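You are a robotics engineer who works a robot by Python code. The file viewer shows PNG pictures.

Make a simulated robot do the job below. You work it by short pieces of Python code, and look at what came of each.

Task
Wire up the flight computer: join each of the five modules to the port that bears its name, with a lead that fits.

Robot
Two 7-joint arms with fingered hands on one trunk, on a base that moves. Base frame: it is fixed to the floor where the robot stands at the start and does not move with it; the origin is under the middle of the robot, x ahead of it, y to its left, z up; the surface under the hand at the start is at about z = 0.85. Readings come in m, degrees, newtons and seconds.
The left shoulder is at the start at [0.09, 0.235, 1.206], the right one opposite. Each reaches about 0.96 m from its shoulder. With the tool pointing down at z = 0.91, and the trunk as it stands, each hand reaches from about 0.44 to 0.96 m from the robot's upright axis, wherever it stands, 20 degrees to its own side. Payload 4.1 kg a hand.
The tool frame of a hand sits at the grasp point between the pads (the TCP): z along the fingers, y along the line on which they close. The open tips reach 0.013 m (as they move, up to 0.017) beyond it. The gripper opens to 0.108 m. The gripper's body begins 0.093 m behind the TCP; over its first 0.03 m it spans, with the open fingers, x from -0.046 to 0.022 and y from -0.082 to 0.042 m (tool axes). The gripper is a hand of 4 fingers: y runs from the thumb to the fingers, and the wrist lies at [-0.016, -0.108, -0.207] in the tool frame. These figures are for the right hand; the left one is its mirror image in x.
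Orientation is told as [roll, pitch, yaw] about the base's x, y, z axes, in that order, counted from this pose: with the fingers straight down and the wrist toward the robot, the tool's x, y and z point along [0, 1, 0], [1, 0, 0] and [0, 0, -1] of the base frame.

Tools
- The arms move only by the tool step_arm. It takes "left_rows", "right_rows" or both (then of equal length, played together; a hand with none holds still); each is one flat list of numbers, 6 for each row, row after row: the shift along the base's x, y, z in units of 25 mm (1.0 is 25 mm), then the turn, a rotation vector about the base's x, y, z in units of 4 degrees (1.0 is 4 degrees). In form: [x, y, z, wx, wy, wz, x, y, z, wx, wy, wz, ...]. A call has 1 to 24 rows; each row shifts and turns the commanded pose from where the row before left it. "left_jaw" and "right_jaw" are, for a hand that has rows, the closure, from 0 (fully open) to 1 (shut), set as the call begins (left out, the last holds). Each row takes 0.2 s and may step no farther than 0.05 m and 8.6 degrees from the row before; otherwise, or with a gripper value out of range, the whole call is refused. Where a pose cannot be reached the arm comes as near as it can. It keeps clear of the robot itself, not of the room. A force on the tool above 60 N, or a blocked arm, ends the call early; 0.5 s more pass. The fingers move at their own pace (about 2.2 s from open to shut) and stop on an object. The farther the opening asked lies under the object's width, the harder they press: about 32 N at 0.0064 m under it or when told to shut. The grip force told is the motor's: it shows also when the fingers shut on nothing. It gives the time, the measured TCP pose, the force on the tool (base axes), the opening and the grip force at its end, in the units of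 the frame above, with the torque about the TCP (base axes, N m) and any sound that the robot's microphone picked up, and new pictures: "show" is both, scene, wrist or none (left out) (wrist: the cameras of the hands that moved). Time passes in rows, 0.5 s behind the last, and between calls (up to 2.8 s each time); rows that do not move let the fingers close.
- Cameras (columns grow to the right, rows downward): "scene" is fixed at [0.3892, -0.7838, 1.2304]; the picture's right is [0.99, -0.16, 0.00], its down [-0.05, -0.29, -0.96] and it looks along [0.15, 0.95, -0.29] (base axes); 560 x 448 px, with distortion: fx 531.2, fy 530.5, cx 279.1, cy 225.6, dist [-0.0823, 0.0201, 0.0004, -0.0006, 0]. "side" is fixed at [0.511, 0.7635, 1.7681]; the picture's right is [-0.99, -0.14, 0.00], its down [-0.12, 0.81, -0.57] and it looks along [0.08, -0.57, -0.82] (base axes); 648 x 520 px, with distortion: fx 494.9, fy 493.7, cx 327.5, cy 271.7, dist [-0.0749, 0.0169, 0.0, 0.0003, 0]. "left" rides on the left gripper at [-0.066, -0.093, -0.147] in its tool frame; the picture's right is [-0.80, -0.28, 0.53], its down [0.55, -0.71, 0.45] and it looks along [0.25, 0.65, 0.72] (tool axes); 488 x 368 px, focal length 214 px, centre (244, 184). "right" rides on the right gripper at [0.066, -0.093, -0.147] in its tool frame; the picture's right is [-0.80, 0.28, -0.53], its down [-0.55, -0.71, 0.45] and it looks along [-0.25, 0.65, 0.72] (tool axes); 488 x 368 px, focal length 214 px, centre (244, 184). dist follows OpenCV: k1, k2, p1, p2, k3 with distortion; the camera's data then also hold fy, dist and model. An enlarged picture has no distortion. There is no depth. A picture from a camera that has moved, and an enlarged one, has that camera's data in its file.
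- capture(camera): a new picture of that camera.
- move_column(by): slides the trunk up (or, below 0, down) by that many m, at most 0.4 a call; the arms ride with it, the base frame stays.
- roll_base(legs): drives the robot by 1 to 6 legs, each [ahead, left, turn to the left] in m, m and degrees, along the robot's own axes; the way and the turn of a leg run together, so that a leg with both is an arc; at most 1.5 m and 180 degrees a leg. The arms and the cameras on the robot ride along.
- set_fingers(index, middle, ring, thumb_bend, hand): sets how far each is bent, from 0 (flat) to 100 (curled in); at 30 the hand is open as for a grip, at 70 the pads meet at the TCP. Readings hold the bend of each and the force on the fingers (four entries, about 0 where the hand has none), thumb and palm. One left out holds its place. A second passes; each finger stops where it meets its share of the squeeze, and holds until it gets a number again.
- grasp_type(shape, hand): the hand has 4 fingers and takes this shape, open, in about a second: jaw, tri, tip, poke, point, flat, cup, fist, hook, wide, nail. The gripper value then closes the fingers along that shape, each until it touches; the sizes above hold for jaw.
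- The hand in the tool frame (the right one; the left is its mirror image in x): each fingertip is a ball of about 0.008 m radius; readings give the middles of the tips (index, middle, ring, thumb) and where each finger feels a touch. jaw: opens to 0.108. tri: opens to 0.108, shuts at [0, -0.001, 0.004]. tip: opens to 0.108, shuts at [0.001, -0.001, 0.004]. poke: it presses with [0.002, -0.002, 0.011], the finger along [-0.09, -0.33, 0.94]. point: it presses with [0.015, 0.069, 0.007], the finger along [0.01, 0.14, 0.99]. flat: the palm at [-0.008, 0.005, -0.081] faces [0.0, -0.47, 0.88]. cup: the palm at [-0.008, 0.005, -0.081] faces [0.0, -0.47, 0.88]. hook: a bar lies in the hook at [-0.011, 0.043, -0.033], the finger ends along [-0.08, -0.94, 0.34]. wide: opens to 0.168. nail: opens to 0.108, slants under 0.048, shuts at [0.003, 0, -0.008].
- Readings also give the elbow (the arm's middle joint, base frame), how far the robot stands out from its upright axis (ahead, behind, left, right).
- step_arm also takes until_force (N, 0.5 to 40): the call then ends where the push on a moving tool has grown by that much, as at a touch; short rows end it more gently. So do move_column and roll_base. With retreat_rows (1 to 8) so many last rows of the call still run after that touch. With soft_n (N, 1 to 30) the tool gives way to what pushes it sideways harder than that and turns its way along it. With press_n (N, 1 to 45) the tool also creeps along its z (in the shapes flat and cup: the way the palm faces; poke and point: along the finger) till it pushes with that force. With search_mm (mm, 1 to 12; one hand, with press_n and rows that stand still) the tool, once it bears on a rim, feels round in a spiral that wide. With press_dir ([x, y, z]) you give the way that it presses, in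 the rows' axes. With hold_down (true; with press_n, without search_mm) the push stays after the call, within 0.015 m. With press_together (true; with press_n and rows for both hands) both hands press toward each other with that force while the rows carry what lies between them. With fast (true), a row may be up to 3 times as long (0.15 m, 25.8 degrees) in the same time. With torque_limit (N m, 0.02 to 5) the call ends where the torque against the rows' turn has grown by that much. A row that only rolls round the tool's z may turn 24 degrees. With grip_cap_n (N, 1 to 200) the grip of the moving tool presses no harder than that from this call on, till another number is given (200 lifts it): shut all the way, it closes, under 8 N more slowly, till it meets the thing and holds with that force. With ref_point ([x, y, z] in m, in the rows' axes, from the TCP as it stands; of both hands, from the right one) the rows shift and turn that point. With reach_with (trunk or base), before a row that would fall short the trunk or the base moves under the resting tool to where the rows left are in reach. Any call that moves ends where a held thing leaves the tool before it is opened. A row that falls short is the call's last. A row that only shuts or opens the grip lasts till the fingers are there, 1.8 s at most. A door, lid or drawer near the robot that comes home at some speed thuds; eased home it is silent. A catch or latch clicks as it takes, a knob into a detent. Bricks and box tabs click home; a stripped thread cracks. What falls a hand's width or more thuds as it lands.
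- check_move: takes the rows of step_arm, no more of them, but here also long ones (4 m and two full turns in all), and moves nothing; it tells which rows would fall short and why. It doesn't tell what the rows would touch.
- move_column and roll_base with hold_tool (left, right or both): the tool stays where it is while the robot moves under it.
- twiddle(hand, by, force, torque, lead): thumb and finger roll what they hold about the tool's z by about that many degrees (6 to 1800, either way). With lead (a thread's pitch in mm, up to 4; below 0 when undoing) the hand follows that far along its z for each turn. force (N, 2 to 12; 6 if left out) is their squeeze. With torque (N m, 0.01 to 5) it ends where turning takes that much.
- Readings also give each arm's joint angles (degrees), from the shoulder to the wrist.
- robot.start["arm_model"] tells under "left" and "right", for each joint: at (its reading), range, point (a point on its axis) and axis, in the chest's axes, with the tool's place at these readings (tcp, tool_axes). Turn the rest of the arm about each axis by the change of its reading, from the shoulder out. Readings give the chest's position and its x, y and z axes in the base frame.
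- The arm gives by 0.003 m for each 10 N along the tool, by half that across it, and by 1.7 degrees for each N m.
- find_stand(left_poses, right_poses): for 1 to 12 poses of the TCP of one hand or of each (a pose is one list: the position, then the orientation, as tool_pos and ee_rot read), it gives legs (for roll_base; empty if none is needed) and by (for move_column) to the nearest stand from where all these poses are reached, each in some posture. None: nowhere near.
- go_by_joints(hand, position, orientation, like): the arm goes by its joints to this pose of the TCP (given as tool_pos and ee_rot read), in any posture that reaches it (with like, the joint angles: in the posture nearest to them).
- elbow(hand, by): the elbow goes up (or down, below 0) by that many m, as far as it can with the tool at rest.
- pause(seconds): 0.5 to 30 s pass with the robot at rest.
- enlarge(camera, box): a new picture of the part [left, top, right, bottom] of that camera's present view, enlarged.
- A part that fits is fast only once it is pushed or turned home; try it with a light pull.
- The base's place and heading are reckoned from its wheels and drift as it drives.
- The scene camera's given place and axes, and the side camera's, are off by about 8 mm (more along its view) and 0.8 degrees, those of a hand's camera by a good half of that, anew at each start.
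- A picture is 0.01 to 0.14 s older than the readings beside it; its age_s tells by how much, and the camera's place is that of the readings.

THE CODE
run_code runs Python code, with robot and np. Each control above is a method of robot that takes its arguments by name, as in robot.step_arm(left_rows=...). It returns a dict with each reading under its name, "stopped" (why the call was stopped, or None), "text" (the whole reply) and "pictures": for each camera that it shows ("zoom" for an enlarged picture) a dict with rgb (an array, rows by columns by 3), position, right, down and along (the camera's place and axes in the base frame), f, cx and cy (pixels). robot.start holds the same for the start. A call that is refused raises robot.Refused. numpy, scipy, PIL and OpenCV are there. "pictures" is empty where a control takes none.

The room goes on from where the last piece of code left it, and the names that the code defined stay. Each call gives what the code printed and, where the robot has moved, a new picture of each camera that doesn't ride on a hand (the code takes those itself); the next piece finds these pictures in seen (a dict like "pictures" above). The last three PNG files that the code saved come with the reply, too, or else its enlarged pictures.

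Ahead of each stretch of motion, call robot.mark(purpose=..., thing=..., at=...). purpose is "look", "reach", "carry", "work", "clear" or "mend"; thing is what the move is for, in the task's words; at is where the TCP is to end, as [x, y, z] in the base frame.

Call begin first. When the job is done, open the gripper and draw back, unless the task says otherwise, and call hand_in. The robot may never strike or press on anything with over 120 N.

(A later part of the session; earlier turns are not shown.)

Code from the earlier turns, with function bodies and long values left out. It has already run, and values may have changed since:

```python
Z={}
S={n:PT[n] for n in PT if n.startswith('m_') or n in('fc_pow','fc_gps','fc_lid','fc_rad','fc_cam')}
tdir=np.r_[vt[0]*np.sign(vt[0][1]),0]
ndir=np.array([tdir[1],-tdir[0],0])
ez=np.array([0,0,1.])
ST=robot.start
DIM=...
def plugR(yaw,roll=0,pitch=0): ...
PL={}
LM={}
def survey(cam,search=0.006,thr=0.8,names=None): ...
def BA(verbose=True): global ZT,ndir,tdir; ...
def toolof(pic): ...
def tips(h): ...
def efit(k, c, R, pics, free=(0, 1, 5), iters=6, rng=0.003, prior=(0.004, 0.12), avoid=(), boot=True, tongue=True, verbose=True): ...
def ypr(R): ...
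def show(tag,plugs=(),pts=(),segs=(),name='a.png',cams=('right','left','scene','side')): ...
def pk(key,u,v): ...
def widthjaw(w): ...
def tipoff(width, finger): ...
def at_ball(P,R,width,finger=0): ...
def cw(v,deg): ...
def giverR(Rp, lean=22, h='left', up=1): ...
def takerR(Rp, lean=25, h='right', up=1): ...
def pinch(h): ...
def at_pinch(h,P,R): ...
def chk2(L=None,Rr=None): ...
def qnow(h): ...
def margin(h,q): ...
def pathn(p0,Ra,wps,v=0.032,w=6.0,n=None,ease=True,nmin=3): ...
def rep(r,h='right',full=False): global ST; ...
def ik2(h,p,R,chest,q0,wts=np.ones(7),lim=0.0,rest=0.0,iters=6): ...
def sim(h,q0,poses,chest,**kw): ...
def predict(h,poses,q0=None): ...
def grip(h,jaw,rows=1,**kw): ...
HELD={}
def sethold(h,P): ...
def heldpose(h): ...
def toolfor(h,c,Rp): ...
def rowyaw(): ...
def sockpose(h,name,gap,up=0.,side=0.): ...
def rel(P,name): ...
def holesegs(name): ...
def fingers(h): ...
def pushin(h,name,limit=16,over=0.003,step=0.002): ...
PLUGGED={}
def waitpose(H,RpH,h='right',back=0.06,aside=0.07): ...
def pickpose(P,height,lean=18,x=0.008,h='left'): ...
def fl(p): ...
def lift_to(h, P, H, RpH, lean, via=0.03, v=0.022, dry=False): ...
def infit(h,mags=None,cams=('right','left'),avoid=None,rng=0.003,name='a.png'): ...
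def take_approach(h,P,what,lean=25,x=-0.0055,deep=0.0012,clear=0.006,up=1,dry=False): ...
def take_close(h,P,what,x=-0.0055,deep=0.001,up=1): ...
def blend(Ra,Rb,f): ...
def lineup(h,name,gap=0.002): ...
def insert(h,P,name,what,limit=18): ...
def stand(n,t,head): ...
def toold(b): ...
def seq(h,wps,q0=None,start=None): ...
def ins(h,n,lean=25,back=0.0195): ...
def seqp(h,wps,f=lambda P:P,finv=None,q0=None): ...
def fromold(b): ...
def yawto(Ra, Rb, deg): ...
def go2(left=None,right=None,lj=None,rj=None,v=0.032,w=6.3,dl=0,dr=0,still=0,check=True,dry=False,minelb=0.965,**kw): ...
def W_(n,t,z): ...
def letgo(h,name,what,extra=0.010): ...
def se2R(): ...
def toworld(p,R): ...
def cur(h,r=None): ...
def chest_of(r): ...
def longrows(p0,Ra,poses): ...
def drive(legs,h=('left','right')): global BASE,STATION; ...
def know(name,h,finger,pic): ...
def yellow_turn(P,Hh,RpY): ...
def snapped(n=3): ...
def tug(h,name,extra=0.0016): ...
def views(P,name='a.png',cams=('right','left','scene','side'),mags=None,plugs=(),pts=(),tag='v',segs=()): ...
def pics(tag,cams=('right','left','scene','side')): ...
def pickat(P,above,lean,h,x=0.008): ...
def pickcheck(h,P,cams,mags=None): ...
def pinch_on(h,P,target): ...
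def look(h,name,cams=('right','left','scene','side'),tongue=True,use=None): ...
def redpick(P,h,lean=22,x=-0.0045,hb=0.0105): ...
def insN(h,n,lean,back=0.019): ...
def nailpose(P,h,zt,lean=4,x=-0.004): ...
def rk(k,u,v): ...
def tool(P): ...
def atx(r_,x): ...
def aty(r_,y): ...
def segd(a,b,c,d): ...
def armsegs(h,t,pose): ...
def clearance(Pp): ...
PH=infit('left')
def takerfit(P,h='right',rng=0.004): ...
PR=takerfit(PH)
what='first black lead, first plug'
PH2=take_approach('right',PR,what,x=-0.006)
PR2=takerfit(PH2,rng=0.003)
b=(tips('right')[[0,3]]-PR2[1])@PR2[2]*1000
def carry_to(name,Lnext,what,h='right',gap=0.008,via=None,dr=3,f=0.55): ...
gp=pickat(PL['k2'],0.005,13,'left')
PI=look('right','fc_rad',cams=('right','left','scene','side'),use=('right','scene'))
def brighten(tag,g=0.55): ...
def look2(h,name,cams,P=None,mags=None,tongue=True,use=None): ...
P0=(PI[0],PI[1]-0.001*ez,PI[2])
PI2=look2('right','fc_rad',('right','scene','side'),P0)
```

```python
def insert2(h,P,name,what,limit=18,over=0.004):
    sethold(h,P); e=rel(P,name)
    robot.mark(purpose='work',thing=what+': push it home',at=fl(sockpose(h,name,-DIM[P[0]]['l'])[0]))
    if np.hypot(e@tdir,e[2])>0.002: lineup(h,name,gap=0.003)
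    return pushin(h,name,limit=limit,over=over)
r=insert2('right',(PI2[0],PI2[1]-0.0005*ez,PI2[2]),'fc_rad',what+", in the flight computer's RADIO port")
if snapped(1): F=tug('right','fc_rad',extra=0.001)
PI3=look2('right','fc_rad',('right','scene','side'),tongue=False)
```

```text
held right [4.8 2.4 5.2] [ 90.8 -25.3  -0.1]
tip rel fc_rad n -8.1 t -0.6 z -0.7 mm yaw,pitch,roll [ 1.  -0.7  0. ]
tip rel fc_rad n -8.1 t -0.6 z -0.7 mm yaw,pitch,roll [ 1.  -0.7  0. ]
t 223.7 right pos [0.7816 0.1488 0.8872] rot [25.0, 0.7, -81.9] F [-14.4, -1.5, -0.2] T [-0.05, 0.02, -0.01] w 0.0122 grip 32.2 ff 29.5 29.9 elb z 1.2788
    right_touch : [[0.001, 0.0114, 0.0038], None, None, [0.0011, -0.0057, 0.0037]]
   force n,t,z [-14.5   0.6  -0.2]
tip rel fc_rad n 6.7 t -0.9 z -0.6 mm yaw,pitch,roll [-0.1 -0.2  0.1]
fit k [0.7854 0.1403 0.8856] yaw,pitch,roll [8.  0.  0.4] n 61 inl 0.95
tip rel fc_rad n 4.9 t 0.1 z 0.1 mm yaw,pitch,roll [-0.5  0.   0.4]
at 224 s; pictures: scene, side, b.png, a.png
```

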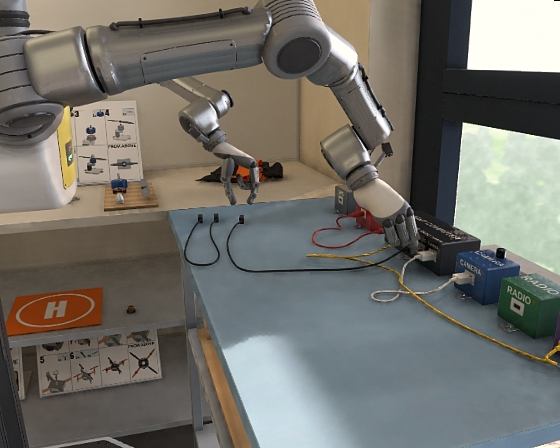

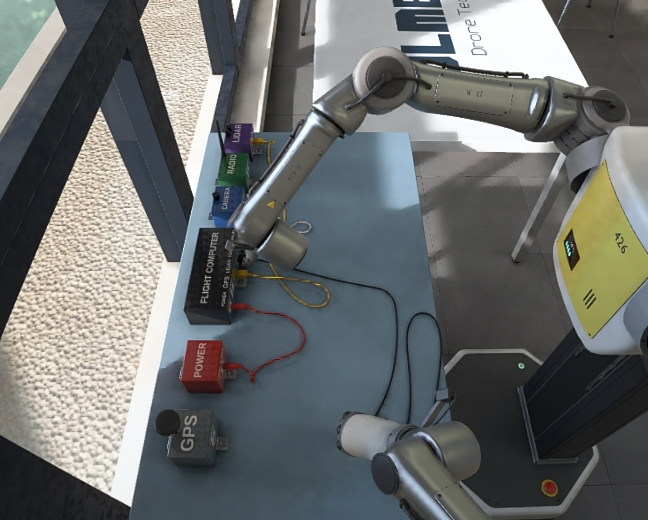

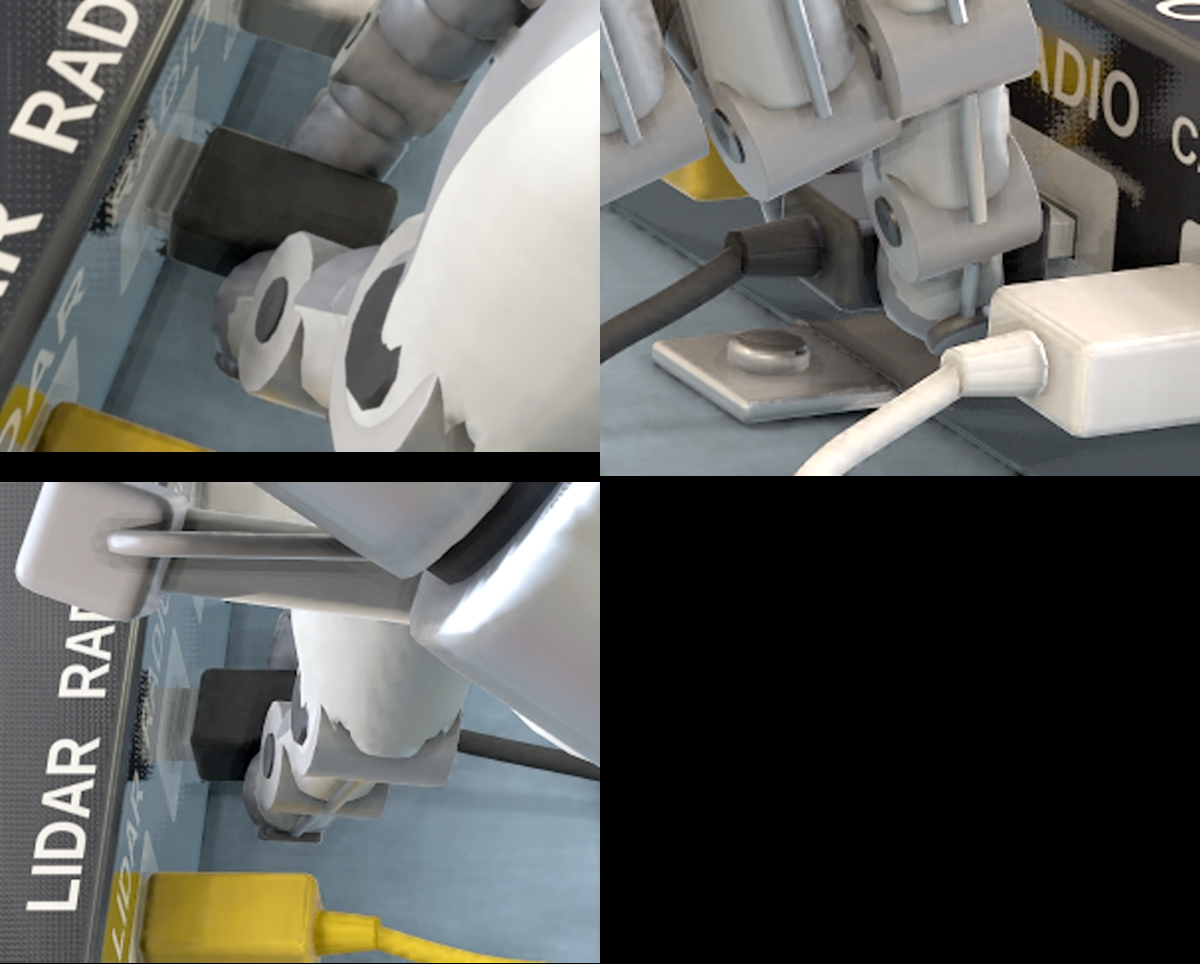

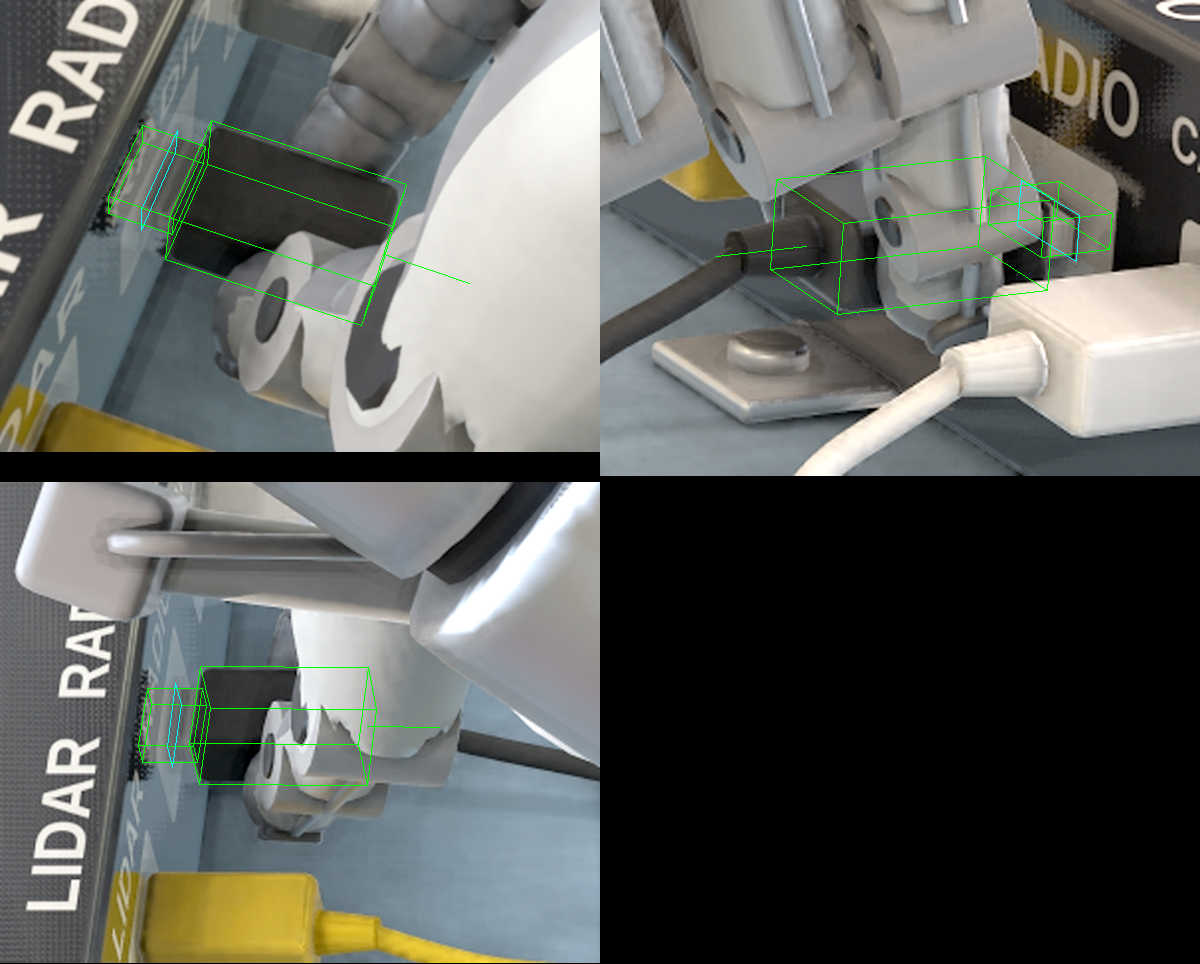

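```python
v=se2R().T@ndir
robot.mark(purpose='work',thing=what+", in the flight computer's RADIO port: push it home",at=fl(cur('right')[0]+0.005*ndir))
r=rep(robot.step_arm(right_rows=(list(v*0.00125/0.025)+[0,0,0])*4,until_force=10),'right')
F=np.array(r['right_contact_force']); print(np.round([F@ndir,F@tdir,F[2]],1))
PI3=look2('right','fc_rad',('right','scene','side'),P=(PI3[0],PI3[1]+0.003*ndir,PI3[2]),tongue=False)
```

```text
t 225.0 right pos [0.7861 0.1499 0.8873] rot [24.9, 0.6, -81.9] F [-15.6, -3.3, 0.1] T [-0.03, 0.03, -0.01] w 0.0123 grip 32.0 ff 29.9 29.1 elb z 1.275
    right_touch : [[0.0011, 0.0106, 0.0037], None, None, [0.0001, -0.0063, 0.0015]]
    heard : snap
[-15.9  -1.    0.1]
fit k [0.7894 0.1409 0.8857] yaw,pitch,roll [8.4 0.  0.6] n 59 inl 0.90
tip rel fc_rad n 8.9 t 0.2 z 0.2 mm yaw,pitch,roll [-0.1  0.   0.6]
at 225 s; pictures: scene, side, b.png, a.png
```

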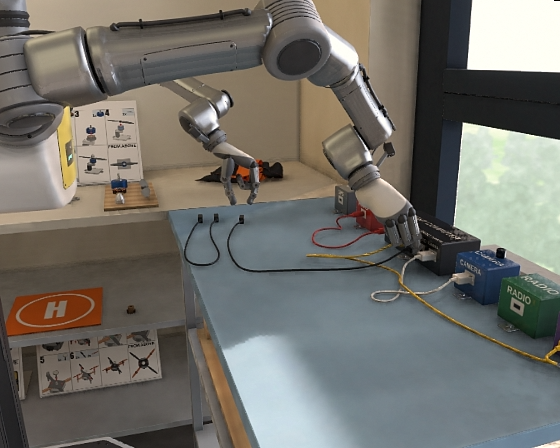

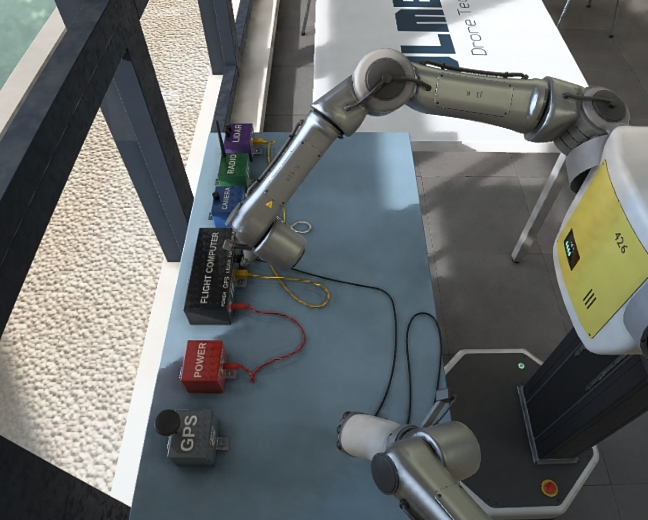

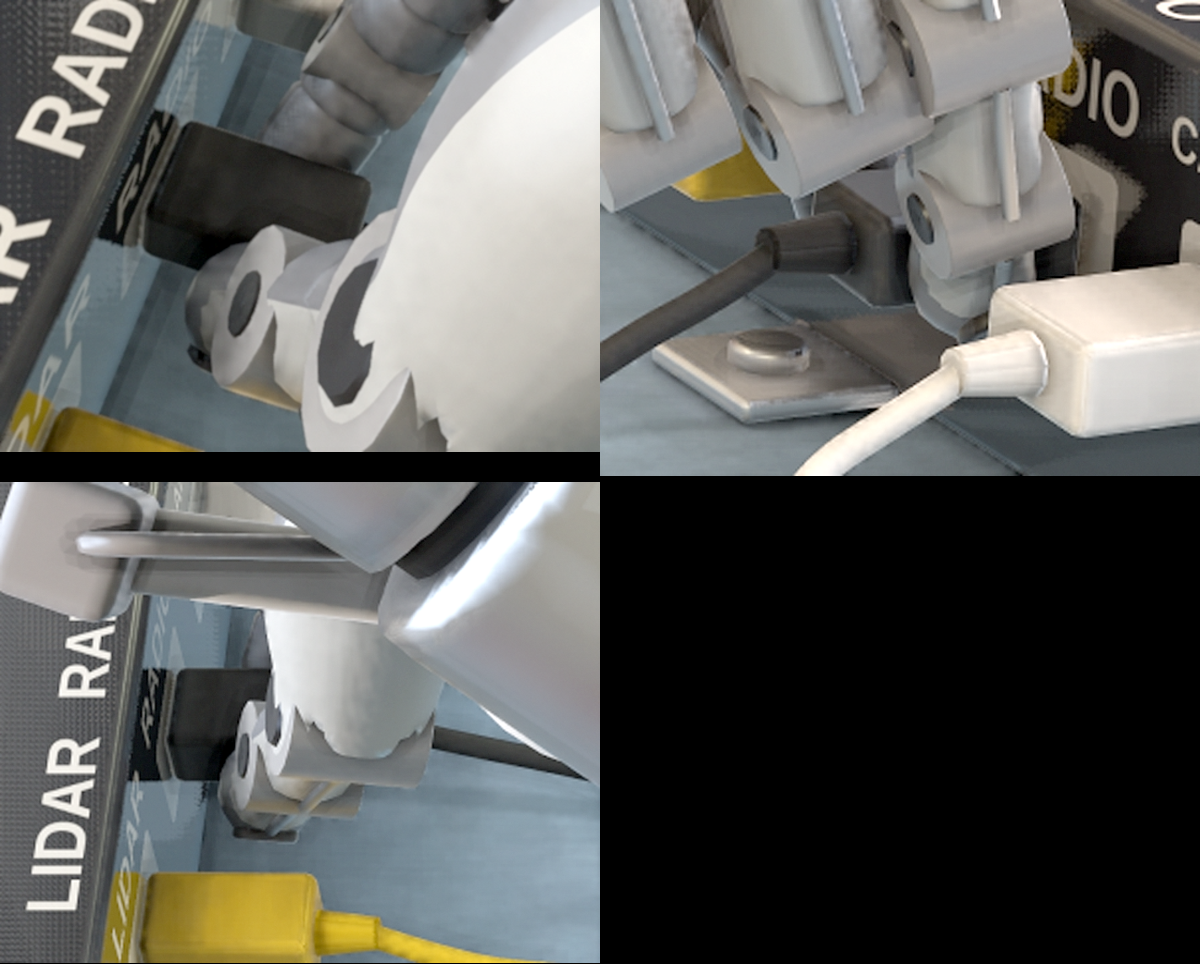

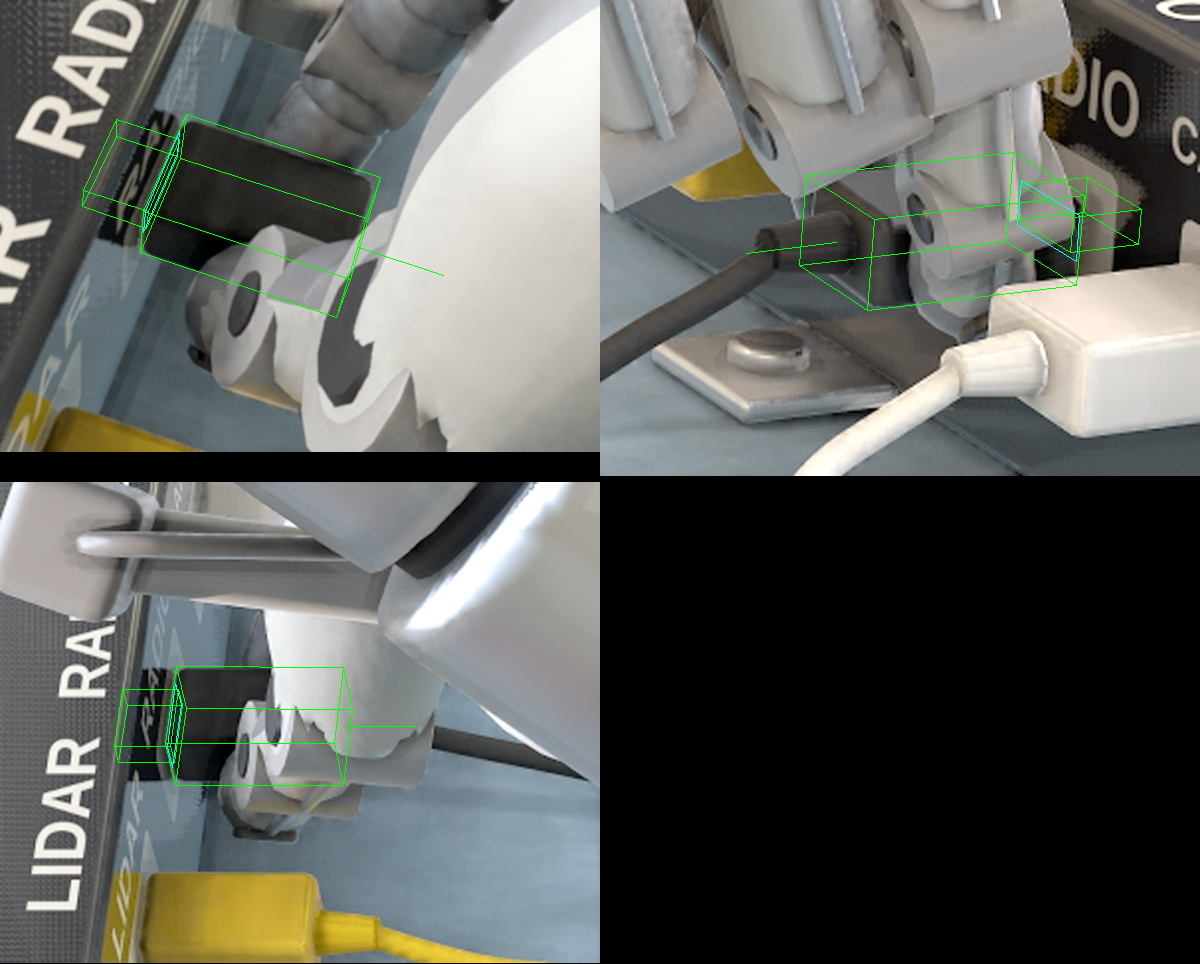

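```python
def tug2(h,name,push=0.0015,extra=0.0012):
    F=np.array(ST[h+'_contact_force'])@ndir; d=max(0,-F)/2650+extra+push; v=se2R().T@ndir
    rows=(list(v*push/0.025)+[0,0,0]+[0.]*6 if push else [])+(list(-v*d/3/0.025)+[0,0,0])*3+[0.]*12
    r=rep(robot.step_arm(**{h+'_rows':rows}),h)
    F=np.array(r[h+'_mean force']); F2=np.array(r[h+'_contact_force']); print('   pulled back %.1f mm; mean force n,t,z'%(d*1000),np.round([F@ndir,F@tdir,F[2]],1),'last',round(F2@ndir,1)); return max(F@ndir,F2@ndir)
def letgo2(h,name,what,extra=0.007):
    k=HELD.pop(h)[0]; PLUGGED[name]=(k,S[name]-0.014*ndir,plugR(rowyaw())); p,R=cur(h); LM.pop(name,None)
    ft=np.array(ST[h+'_fingertips']); dy=(ft[0,1]+ft[3,1])/2+0.0007; d=se2R().T@R[:,1]*dy
    robot.mark(purpose='clear',thing=what,at=fl(p-R[:,2]*0.03))
    rows=[0.]*12+(list(d/2/0.025)+[0,0,0])*2+[0.]*12 if abs(dy)>0.0012 else [0.]*6
    r=rep(robot.step_arm(**{h+'_rows':rows,h+'_jaw':widthjaw(DIM[k]['W']+extra)}),h); print(r[h+'_fingertips']); return r
sethold('right',PI3)
F=tug2('right','fc_rad')
if F>1.5: letgo2('right','fc_rad',what)
PI4=look2('right','fc_rad',('right','scene','side'),P=PI3,tongue=False)
```

```text
held right [3.1 1.8 4.1] [ 90.7 -25.    0.3]
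t 226.9 right pos [0.7847 0.1499 0.8868] rot [25.2, 0.7, -81.8] F [-0.2, 1.7, -0.1] T [0.01, 0.02, 0.02] w 0.0126 grip 32.0 ff 28.4 30.6 elb z 1.2789
    left_mean force : [0.12, 0.04, 0.13]
    right_mean force : [-0.75, 1.37, 0.55]
    right_touch : [[0.0011, 0.011, 0.0037], None, None, [0.0008, -0.0062, 0.0021]]
   pulled back 8.7 mm; mean force n,t,z [-0.5  1.5  0.6] last 0.1
fit k [0.7896 0.1407 0.8856] yaw,pitch,roll [8.3 0.2 0.4] n 50 inl 0.84
tip rel fc_rad n 9.0 t -0.1 z 0.2 mm yaw,pitch,roll [-0.2  0.2  0.4]
at 227 s; pictures: scene, side, b.png, a.png
```

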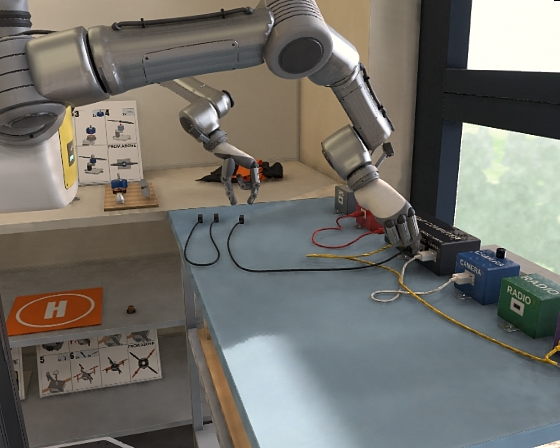

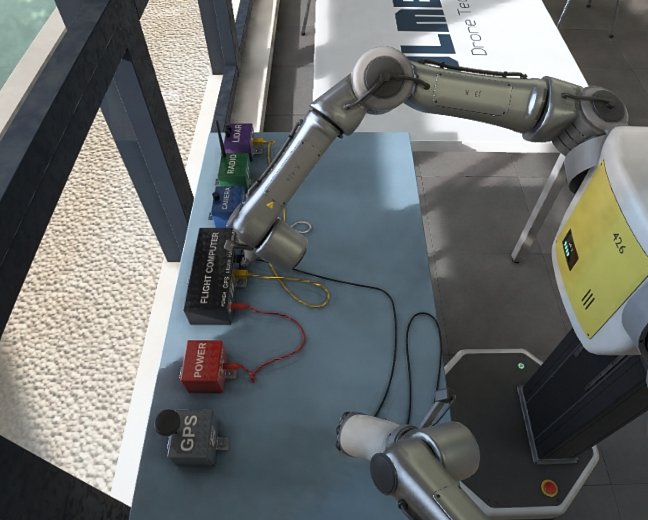

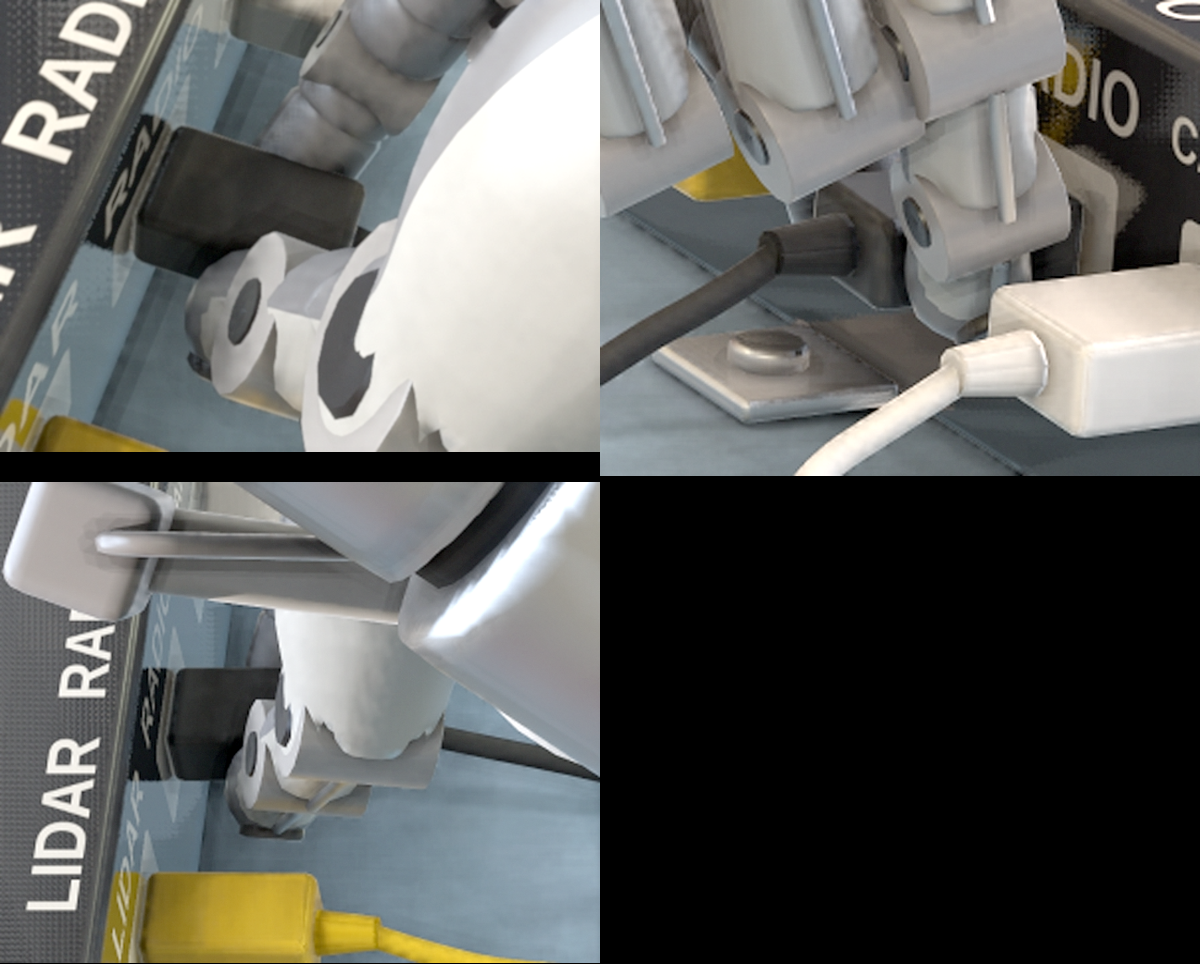

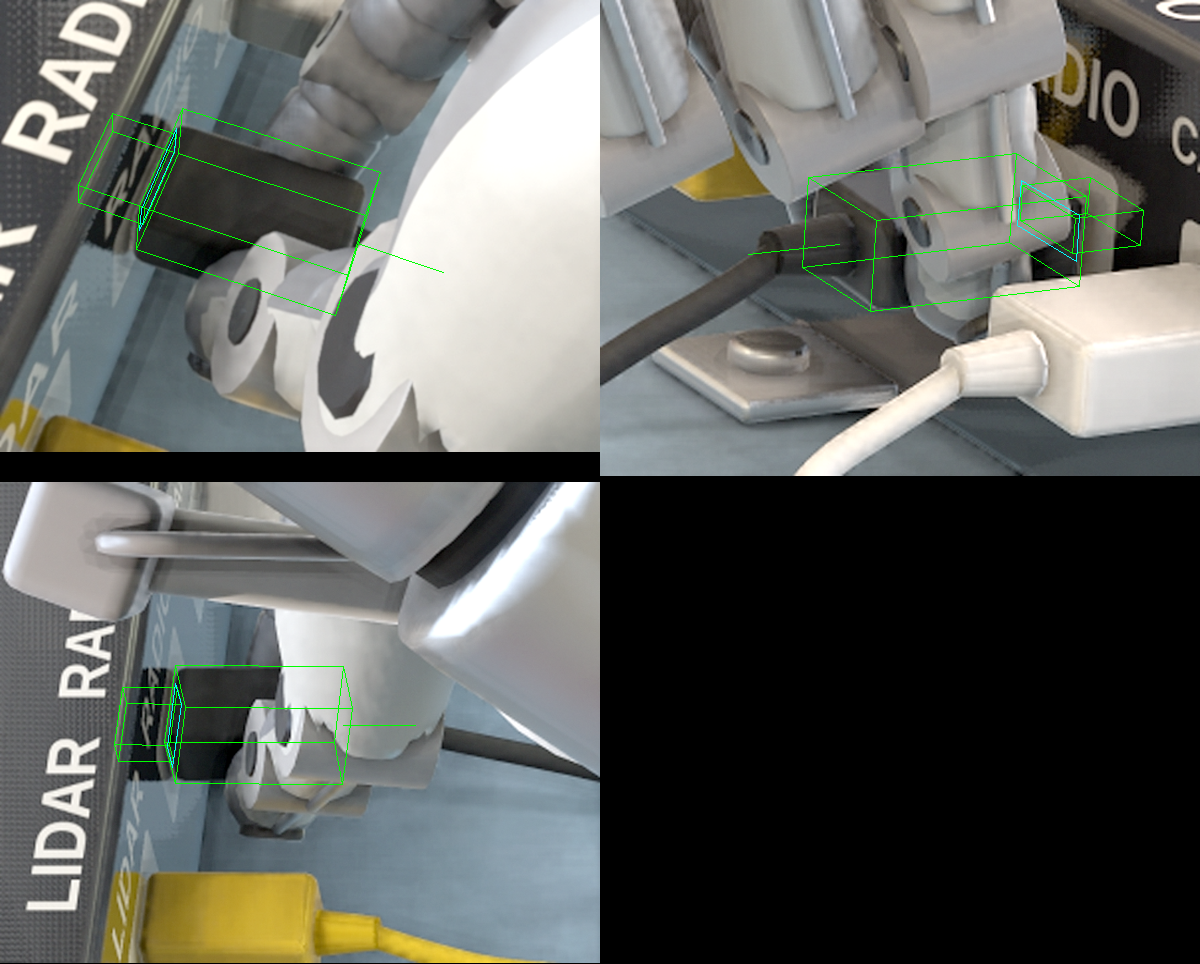

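```python
F=tug2('right','fc_rad',push=0,extra=0.0016)
if F>1.5:
    letgo2('right','fc_rad',what)
    views(PL['k2'][1],tag='v',mags={'left':4,'scene':16},cams=('left','scene'))
    PK=efit(*PL['k2'],pics('v'),free=(0,1,2,5),rng=0.003,iters=8,avoid=fingers('left')); show('v',[PK])
    views(S['fc_rad']-0.02*ndir,tag='j',mags={'right':4,'scene':14,'side':16},cams=('right','scene','side'),name='b.png')
```

```text
t 228.4 right pos [0.7844 0.1494 0.8859] rot [25.4, 0.9, -81.6] F [4.0, 5.6, 0.1] T [0.03, -0.03, 0.06] w 0.0126 grip 32.2 ff 27.7 31.3 elb z 1.2808
    left_mean force : [0.19, 0.13, 0.01]
    right_mean force : [2.81, 4.19, 0.15]
    right_touch : [[0.0017, 0.011, 0.0032], None, None, [0.0005, -0.0054, 0.0022]]
   pulled back 1.6 mm; mean force n,t,z [3.4 3.7 0.2] last 4.8
t 231.5 right pos [0.783  0.1467 0.8866] rot [25.4, 0.7, -81.6] F [0.7, 1.7, 1.9] T [-0.08, 0.03, 0.02] w 0.0247 grip 0.1 ff 1.9 0.9 elb z 1.282
    left_mean force : [0.24, 0.11, -0.28]
    right_mean force : [0.12, 2.29, 1.77]
    right_touch : [[-0.001, 0.0316, -0.0048], None, None, [-0.0004, -0.0081, 0.0022]]
[[0.0012, 0.0185, 0.0037], [-0.0092, -0.0013, -0.0631], [-0.0281, -0.004, -0.0714], [0.0001, -0.0155, 0.0016]]
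fit k [0.4773 0.4897 0.8591] yaw,pitch,roll [82.7 -0.  90. ] n 88 inl 0.92
at 232 s; pictures: scene, side, a.png, b.png
```

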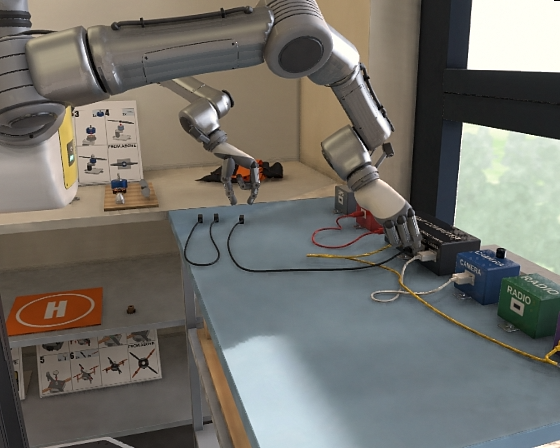

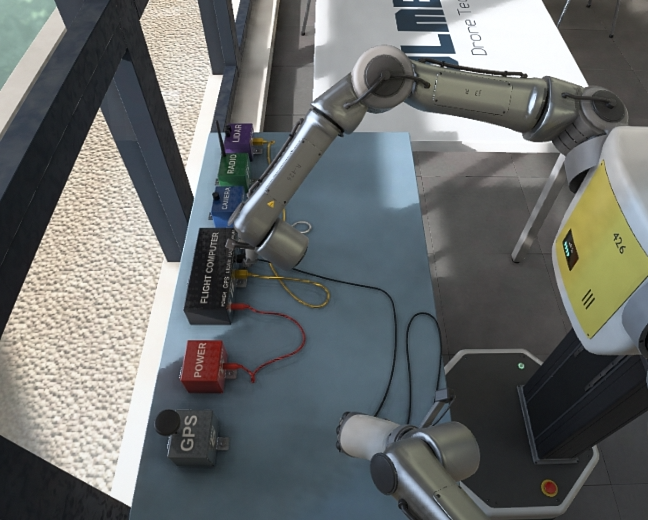

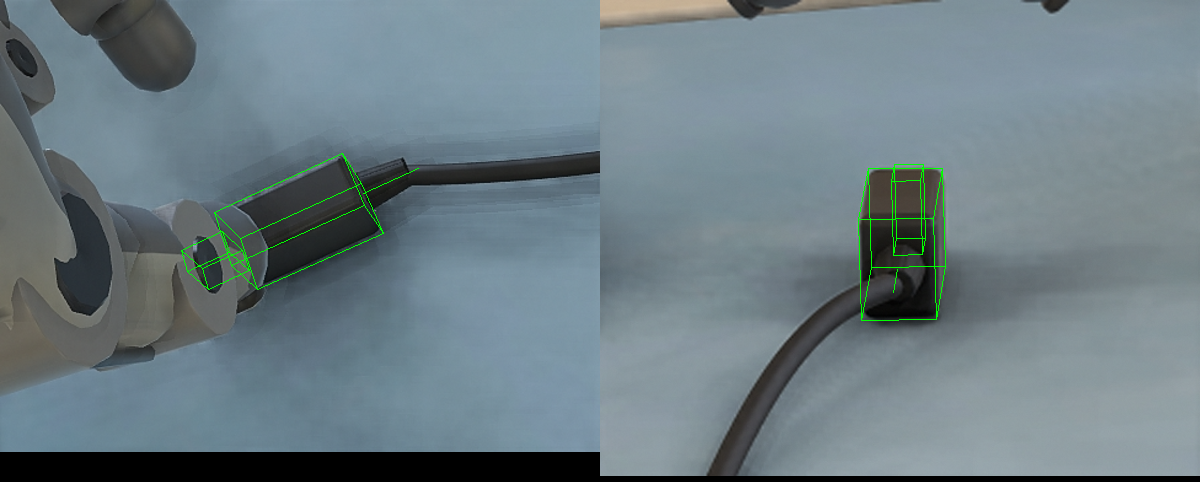

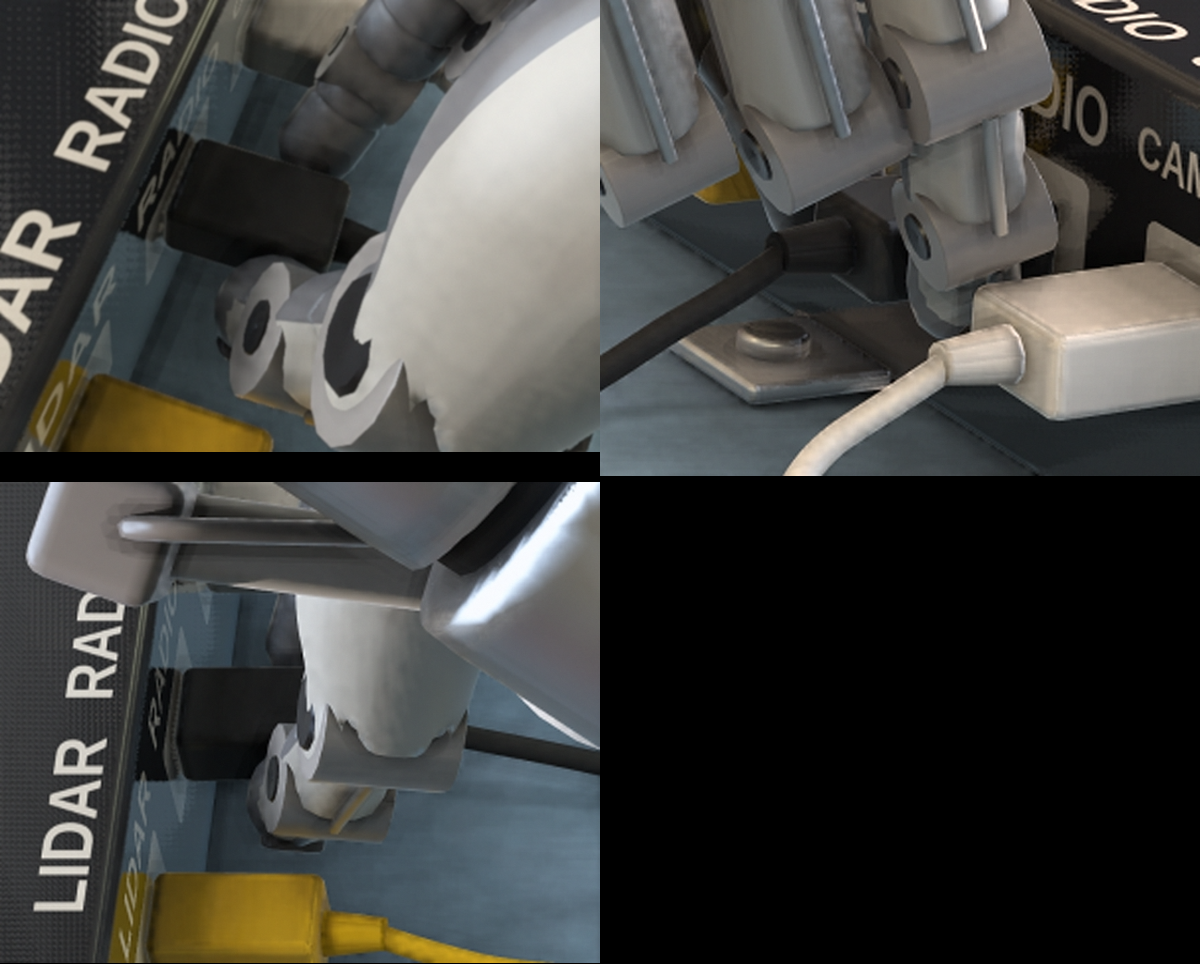

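```python
pr,Rr=cur('right')
views(S['fc_pow']-0.012*ndir,tag='j',mags={'side':26},cams=('side',),name='b.png')
Pp=('r',np.array([0.7703,0.2639,0.8847]),plugR(rowyaw()))
tk=at_pinch('right',Pp[1]-0.0045*ndir-0.0008*ez,takerR(Pp[2],25,'right'))
zb=-Rr[:,2]
Rw=[(pr+zb*0.008+0.0022*tdir,Rr),(pr+zb*0.034+0.004*tdir,Rr),((pr+tk[0])/2+zb*0.052,tk[1]),(tk[0]+zb*0.032,tk[1]),tk]
gp=pickat(PK,0.004,13,'left')
robot.mark(purpose='reach',thing="red lead, first plug: it stands 1.3 mm short of home",at=fl(tk[0]))
go2(left=[gp],right=Rw,lj=widthjaw(0.0245),v=dict(left=0.008,right=[0.006,0.014,0.025,0.025,0.012]),dl=6)
views(Pp[1],tag='v',mags={'right':4,'scene':14,'side':16},cams=('right','scene','side'),plugs=[Pp],pts=list(tips('right')[[0,3]]),name='a.png')
print(np.round((tips('right')[[0,3]]-Pp[1])@Pp[2]*1000,1))
views(S['fc_rad']-0.015*ndir-0.02*tdir,tag='j',mags={'scene':10,'side':12},cams=('scene','side'),plugs=[PLUGGED['fc_rad'],PLUGGED['fc_cam']],name='b.png')
```

```text
predict left 13 [  69.   79.  -89.  121. -127.   33. -114.] elb 1.233 err 0.0 margin 21
   predict right 13 [  99.   13. -117.   52.  -95.   81.  -21.] elb 1.245 err 0.0 margin 26
t 234.5 left pos [0.478  0.5051 0.8662] rot [-12.8, -0.1, -6.8] F [0.9, 1.2, -0.8] T [0.01, -0.02, -0.01] w 0.0237 grip 0.1 ff 0.0 0.0 elb z 1.2384
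t 234.5 right pos [0.7627 0.2705 0.8873] rot [24.7, 0.3, -81.2] F [0.0, 0.2, 0.3] T [-0.02, 0.01, -0.04] w 0.0185 grip 0.1 ff 0.0 0.0 elb z 1.2489
   err left [1.9 1.2 1.6] deg [ 0.19 -0.04 -0.22] q [69.2, 79.9, -88.3, 121.9, -127.5, 33.4, -114.1]
   err right [-0.2  0.  -0.5] deg [ 0.13  0.3  -0.25] q [99.6, 13.9, -116.4, 53.7, -94.7, 80.9, -20.1]
[[ -3.9 -18.6  -2.3]
 [ -5.1  17.9  -1.7]]
at 234 s; pictures: scene, side, a.png, b.png
```

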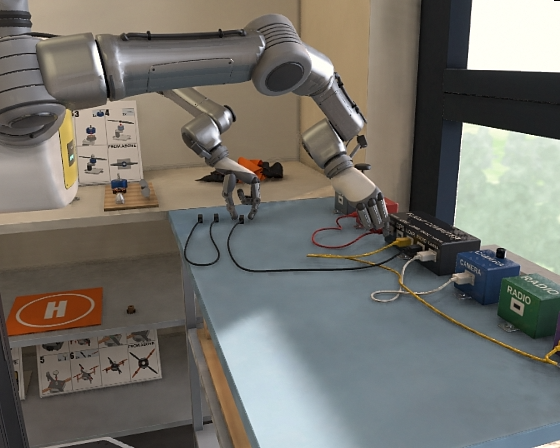

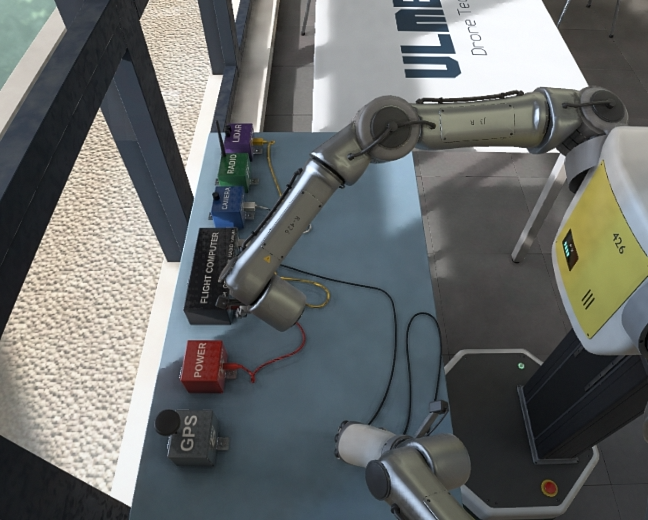

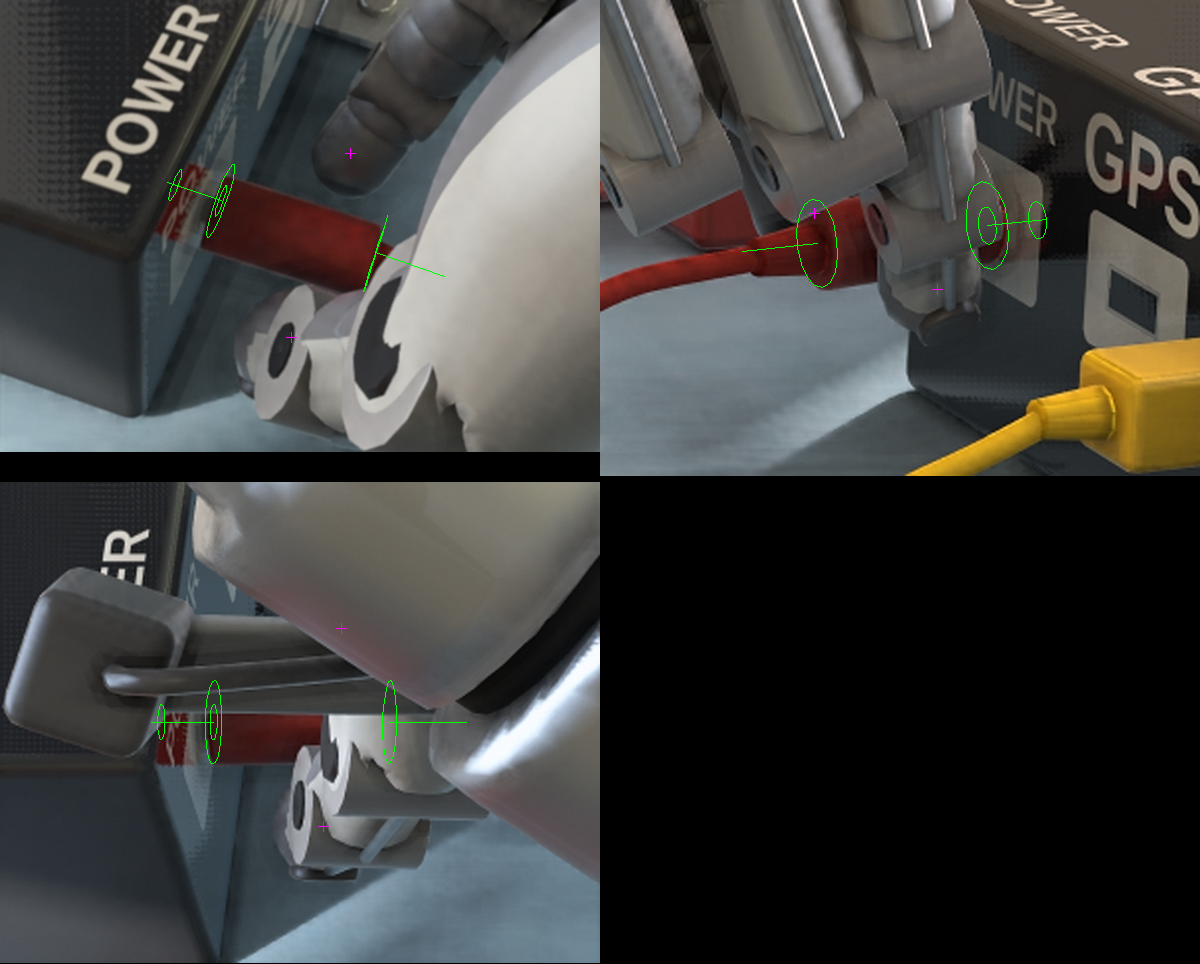

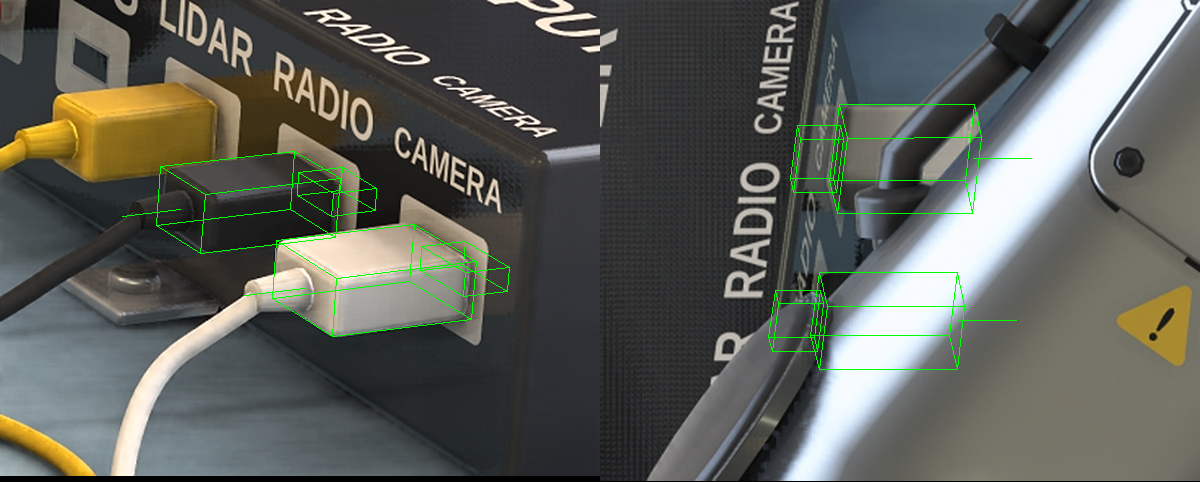

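```python
robot.mark(purpose='work',thing="red lead, first plug, in the flight computer's POWER port: press it fully home",at=fl(cur('right')[0]+0.002*ndir))
r=rep(robot.step_arm(right_rows=[0,0,0.0012/0.025,0,0,0]+[0.]*6*5,right_jaw=1.0,grip_cap_n=18),'right'); print(r['right_fingertips'])
assert r['right_width']>0.005 and abs(r['right_contact_force'][2])<4
v=se2R().T@ndir
r=rep(robot.step_arm(right_rows=(list(v*0.0016/0.025)+[0,0,0])*5,until_force=15),'right')
F=np.array(r['right_contact_force']); print(np.round([F@ndir,F@tdir,F[2]],1))
views(Pp[1],tag='j',mags={'right':5,'scene':18,'side':24},cams=('right','scene','side'),plugs=[PLUGGED['fc_pow']],name='a.png')
```

```text
t 236.1 right pos [0.7625 0.271  0.8878] rot [24.7, 0.3, -81.2] F [0.6, 1.6, -0.4] T [-0.01, -0.01, 0.04] w 0.0062 grip 18.2 ff 17.1 17.6 elb z 1.2496
    left_mean force : [-0.15, -0.08, -0.08]
    right_mean force : [0.02, 0.44, 0.22]
    right_touch : [[0.0009, 0.0064, 0.0039], None, None, [0.0007, -0.0068, 0.0043]]
[[0.0011, 0.0096, 0.0043], [-0.0094, -0.0027, -0.0591], [-0.0274, -0.0072, -0.0685], [0.0001, -0.0121, 0.003]]
t 237.6 right pos [0.7662 0.2709 0.8903] rot [24.4, 0.4, -81.2] F [-14.5, -1.2, 0.4] T [-0.01, 0.06, 0.02] w 0.0063 grip 18.2 ff 16.4 18.0 elb z 1.2485
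    right_touch : [[0.0007, 0.0062, 0.0042], None, None, [0.0, -0.0071, 0.0046]]
[-14.5   1.    0.4]
at 238 s; pictures: scene, side, a.png
```

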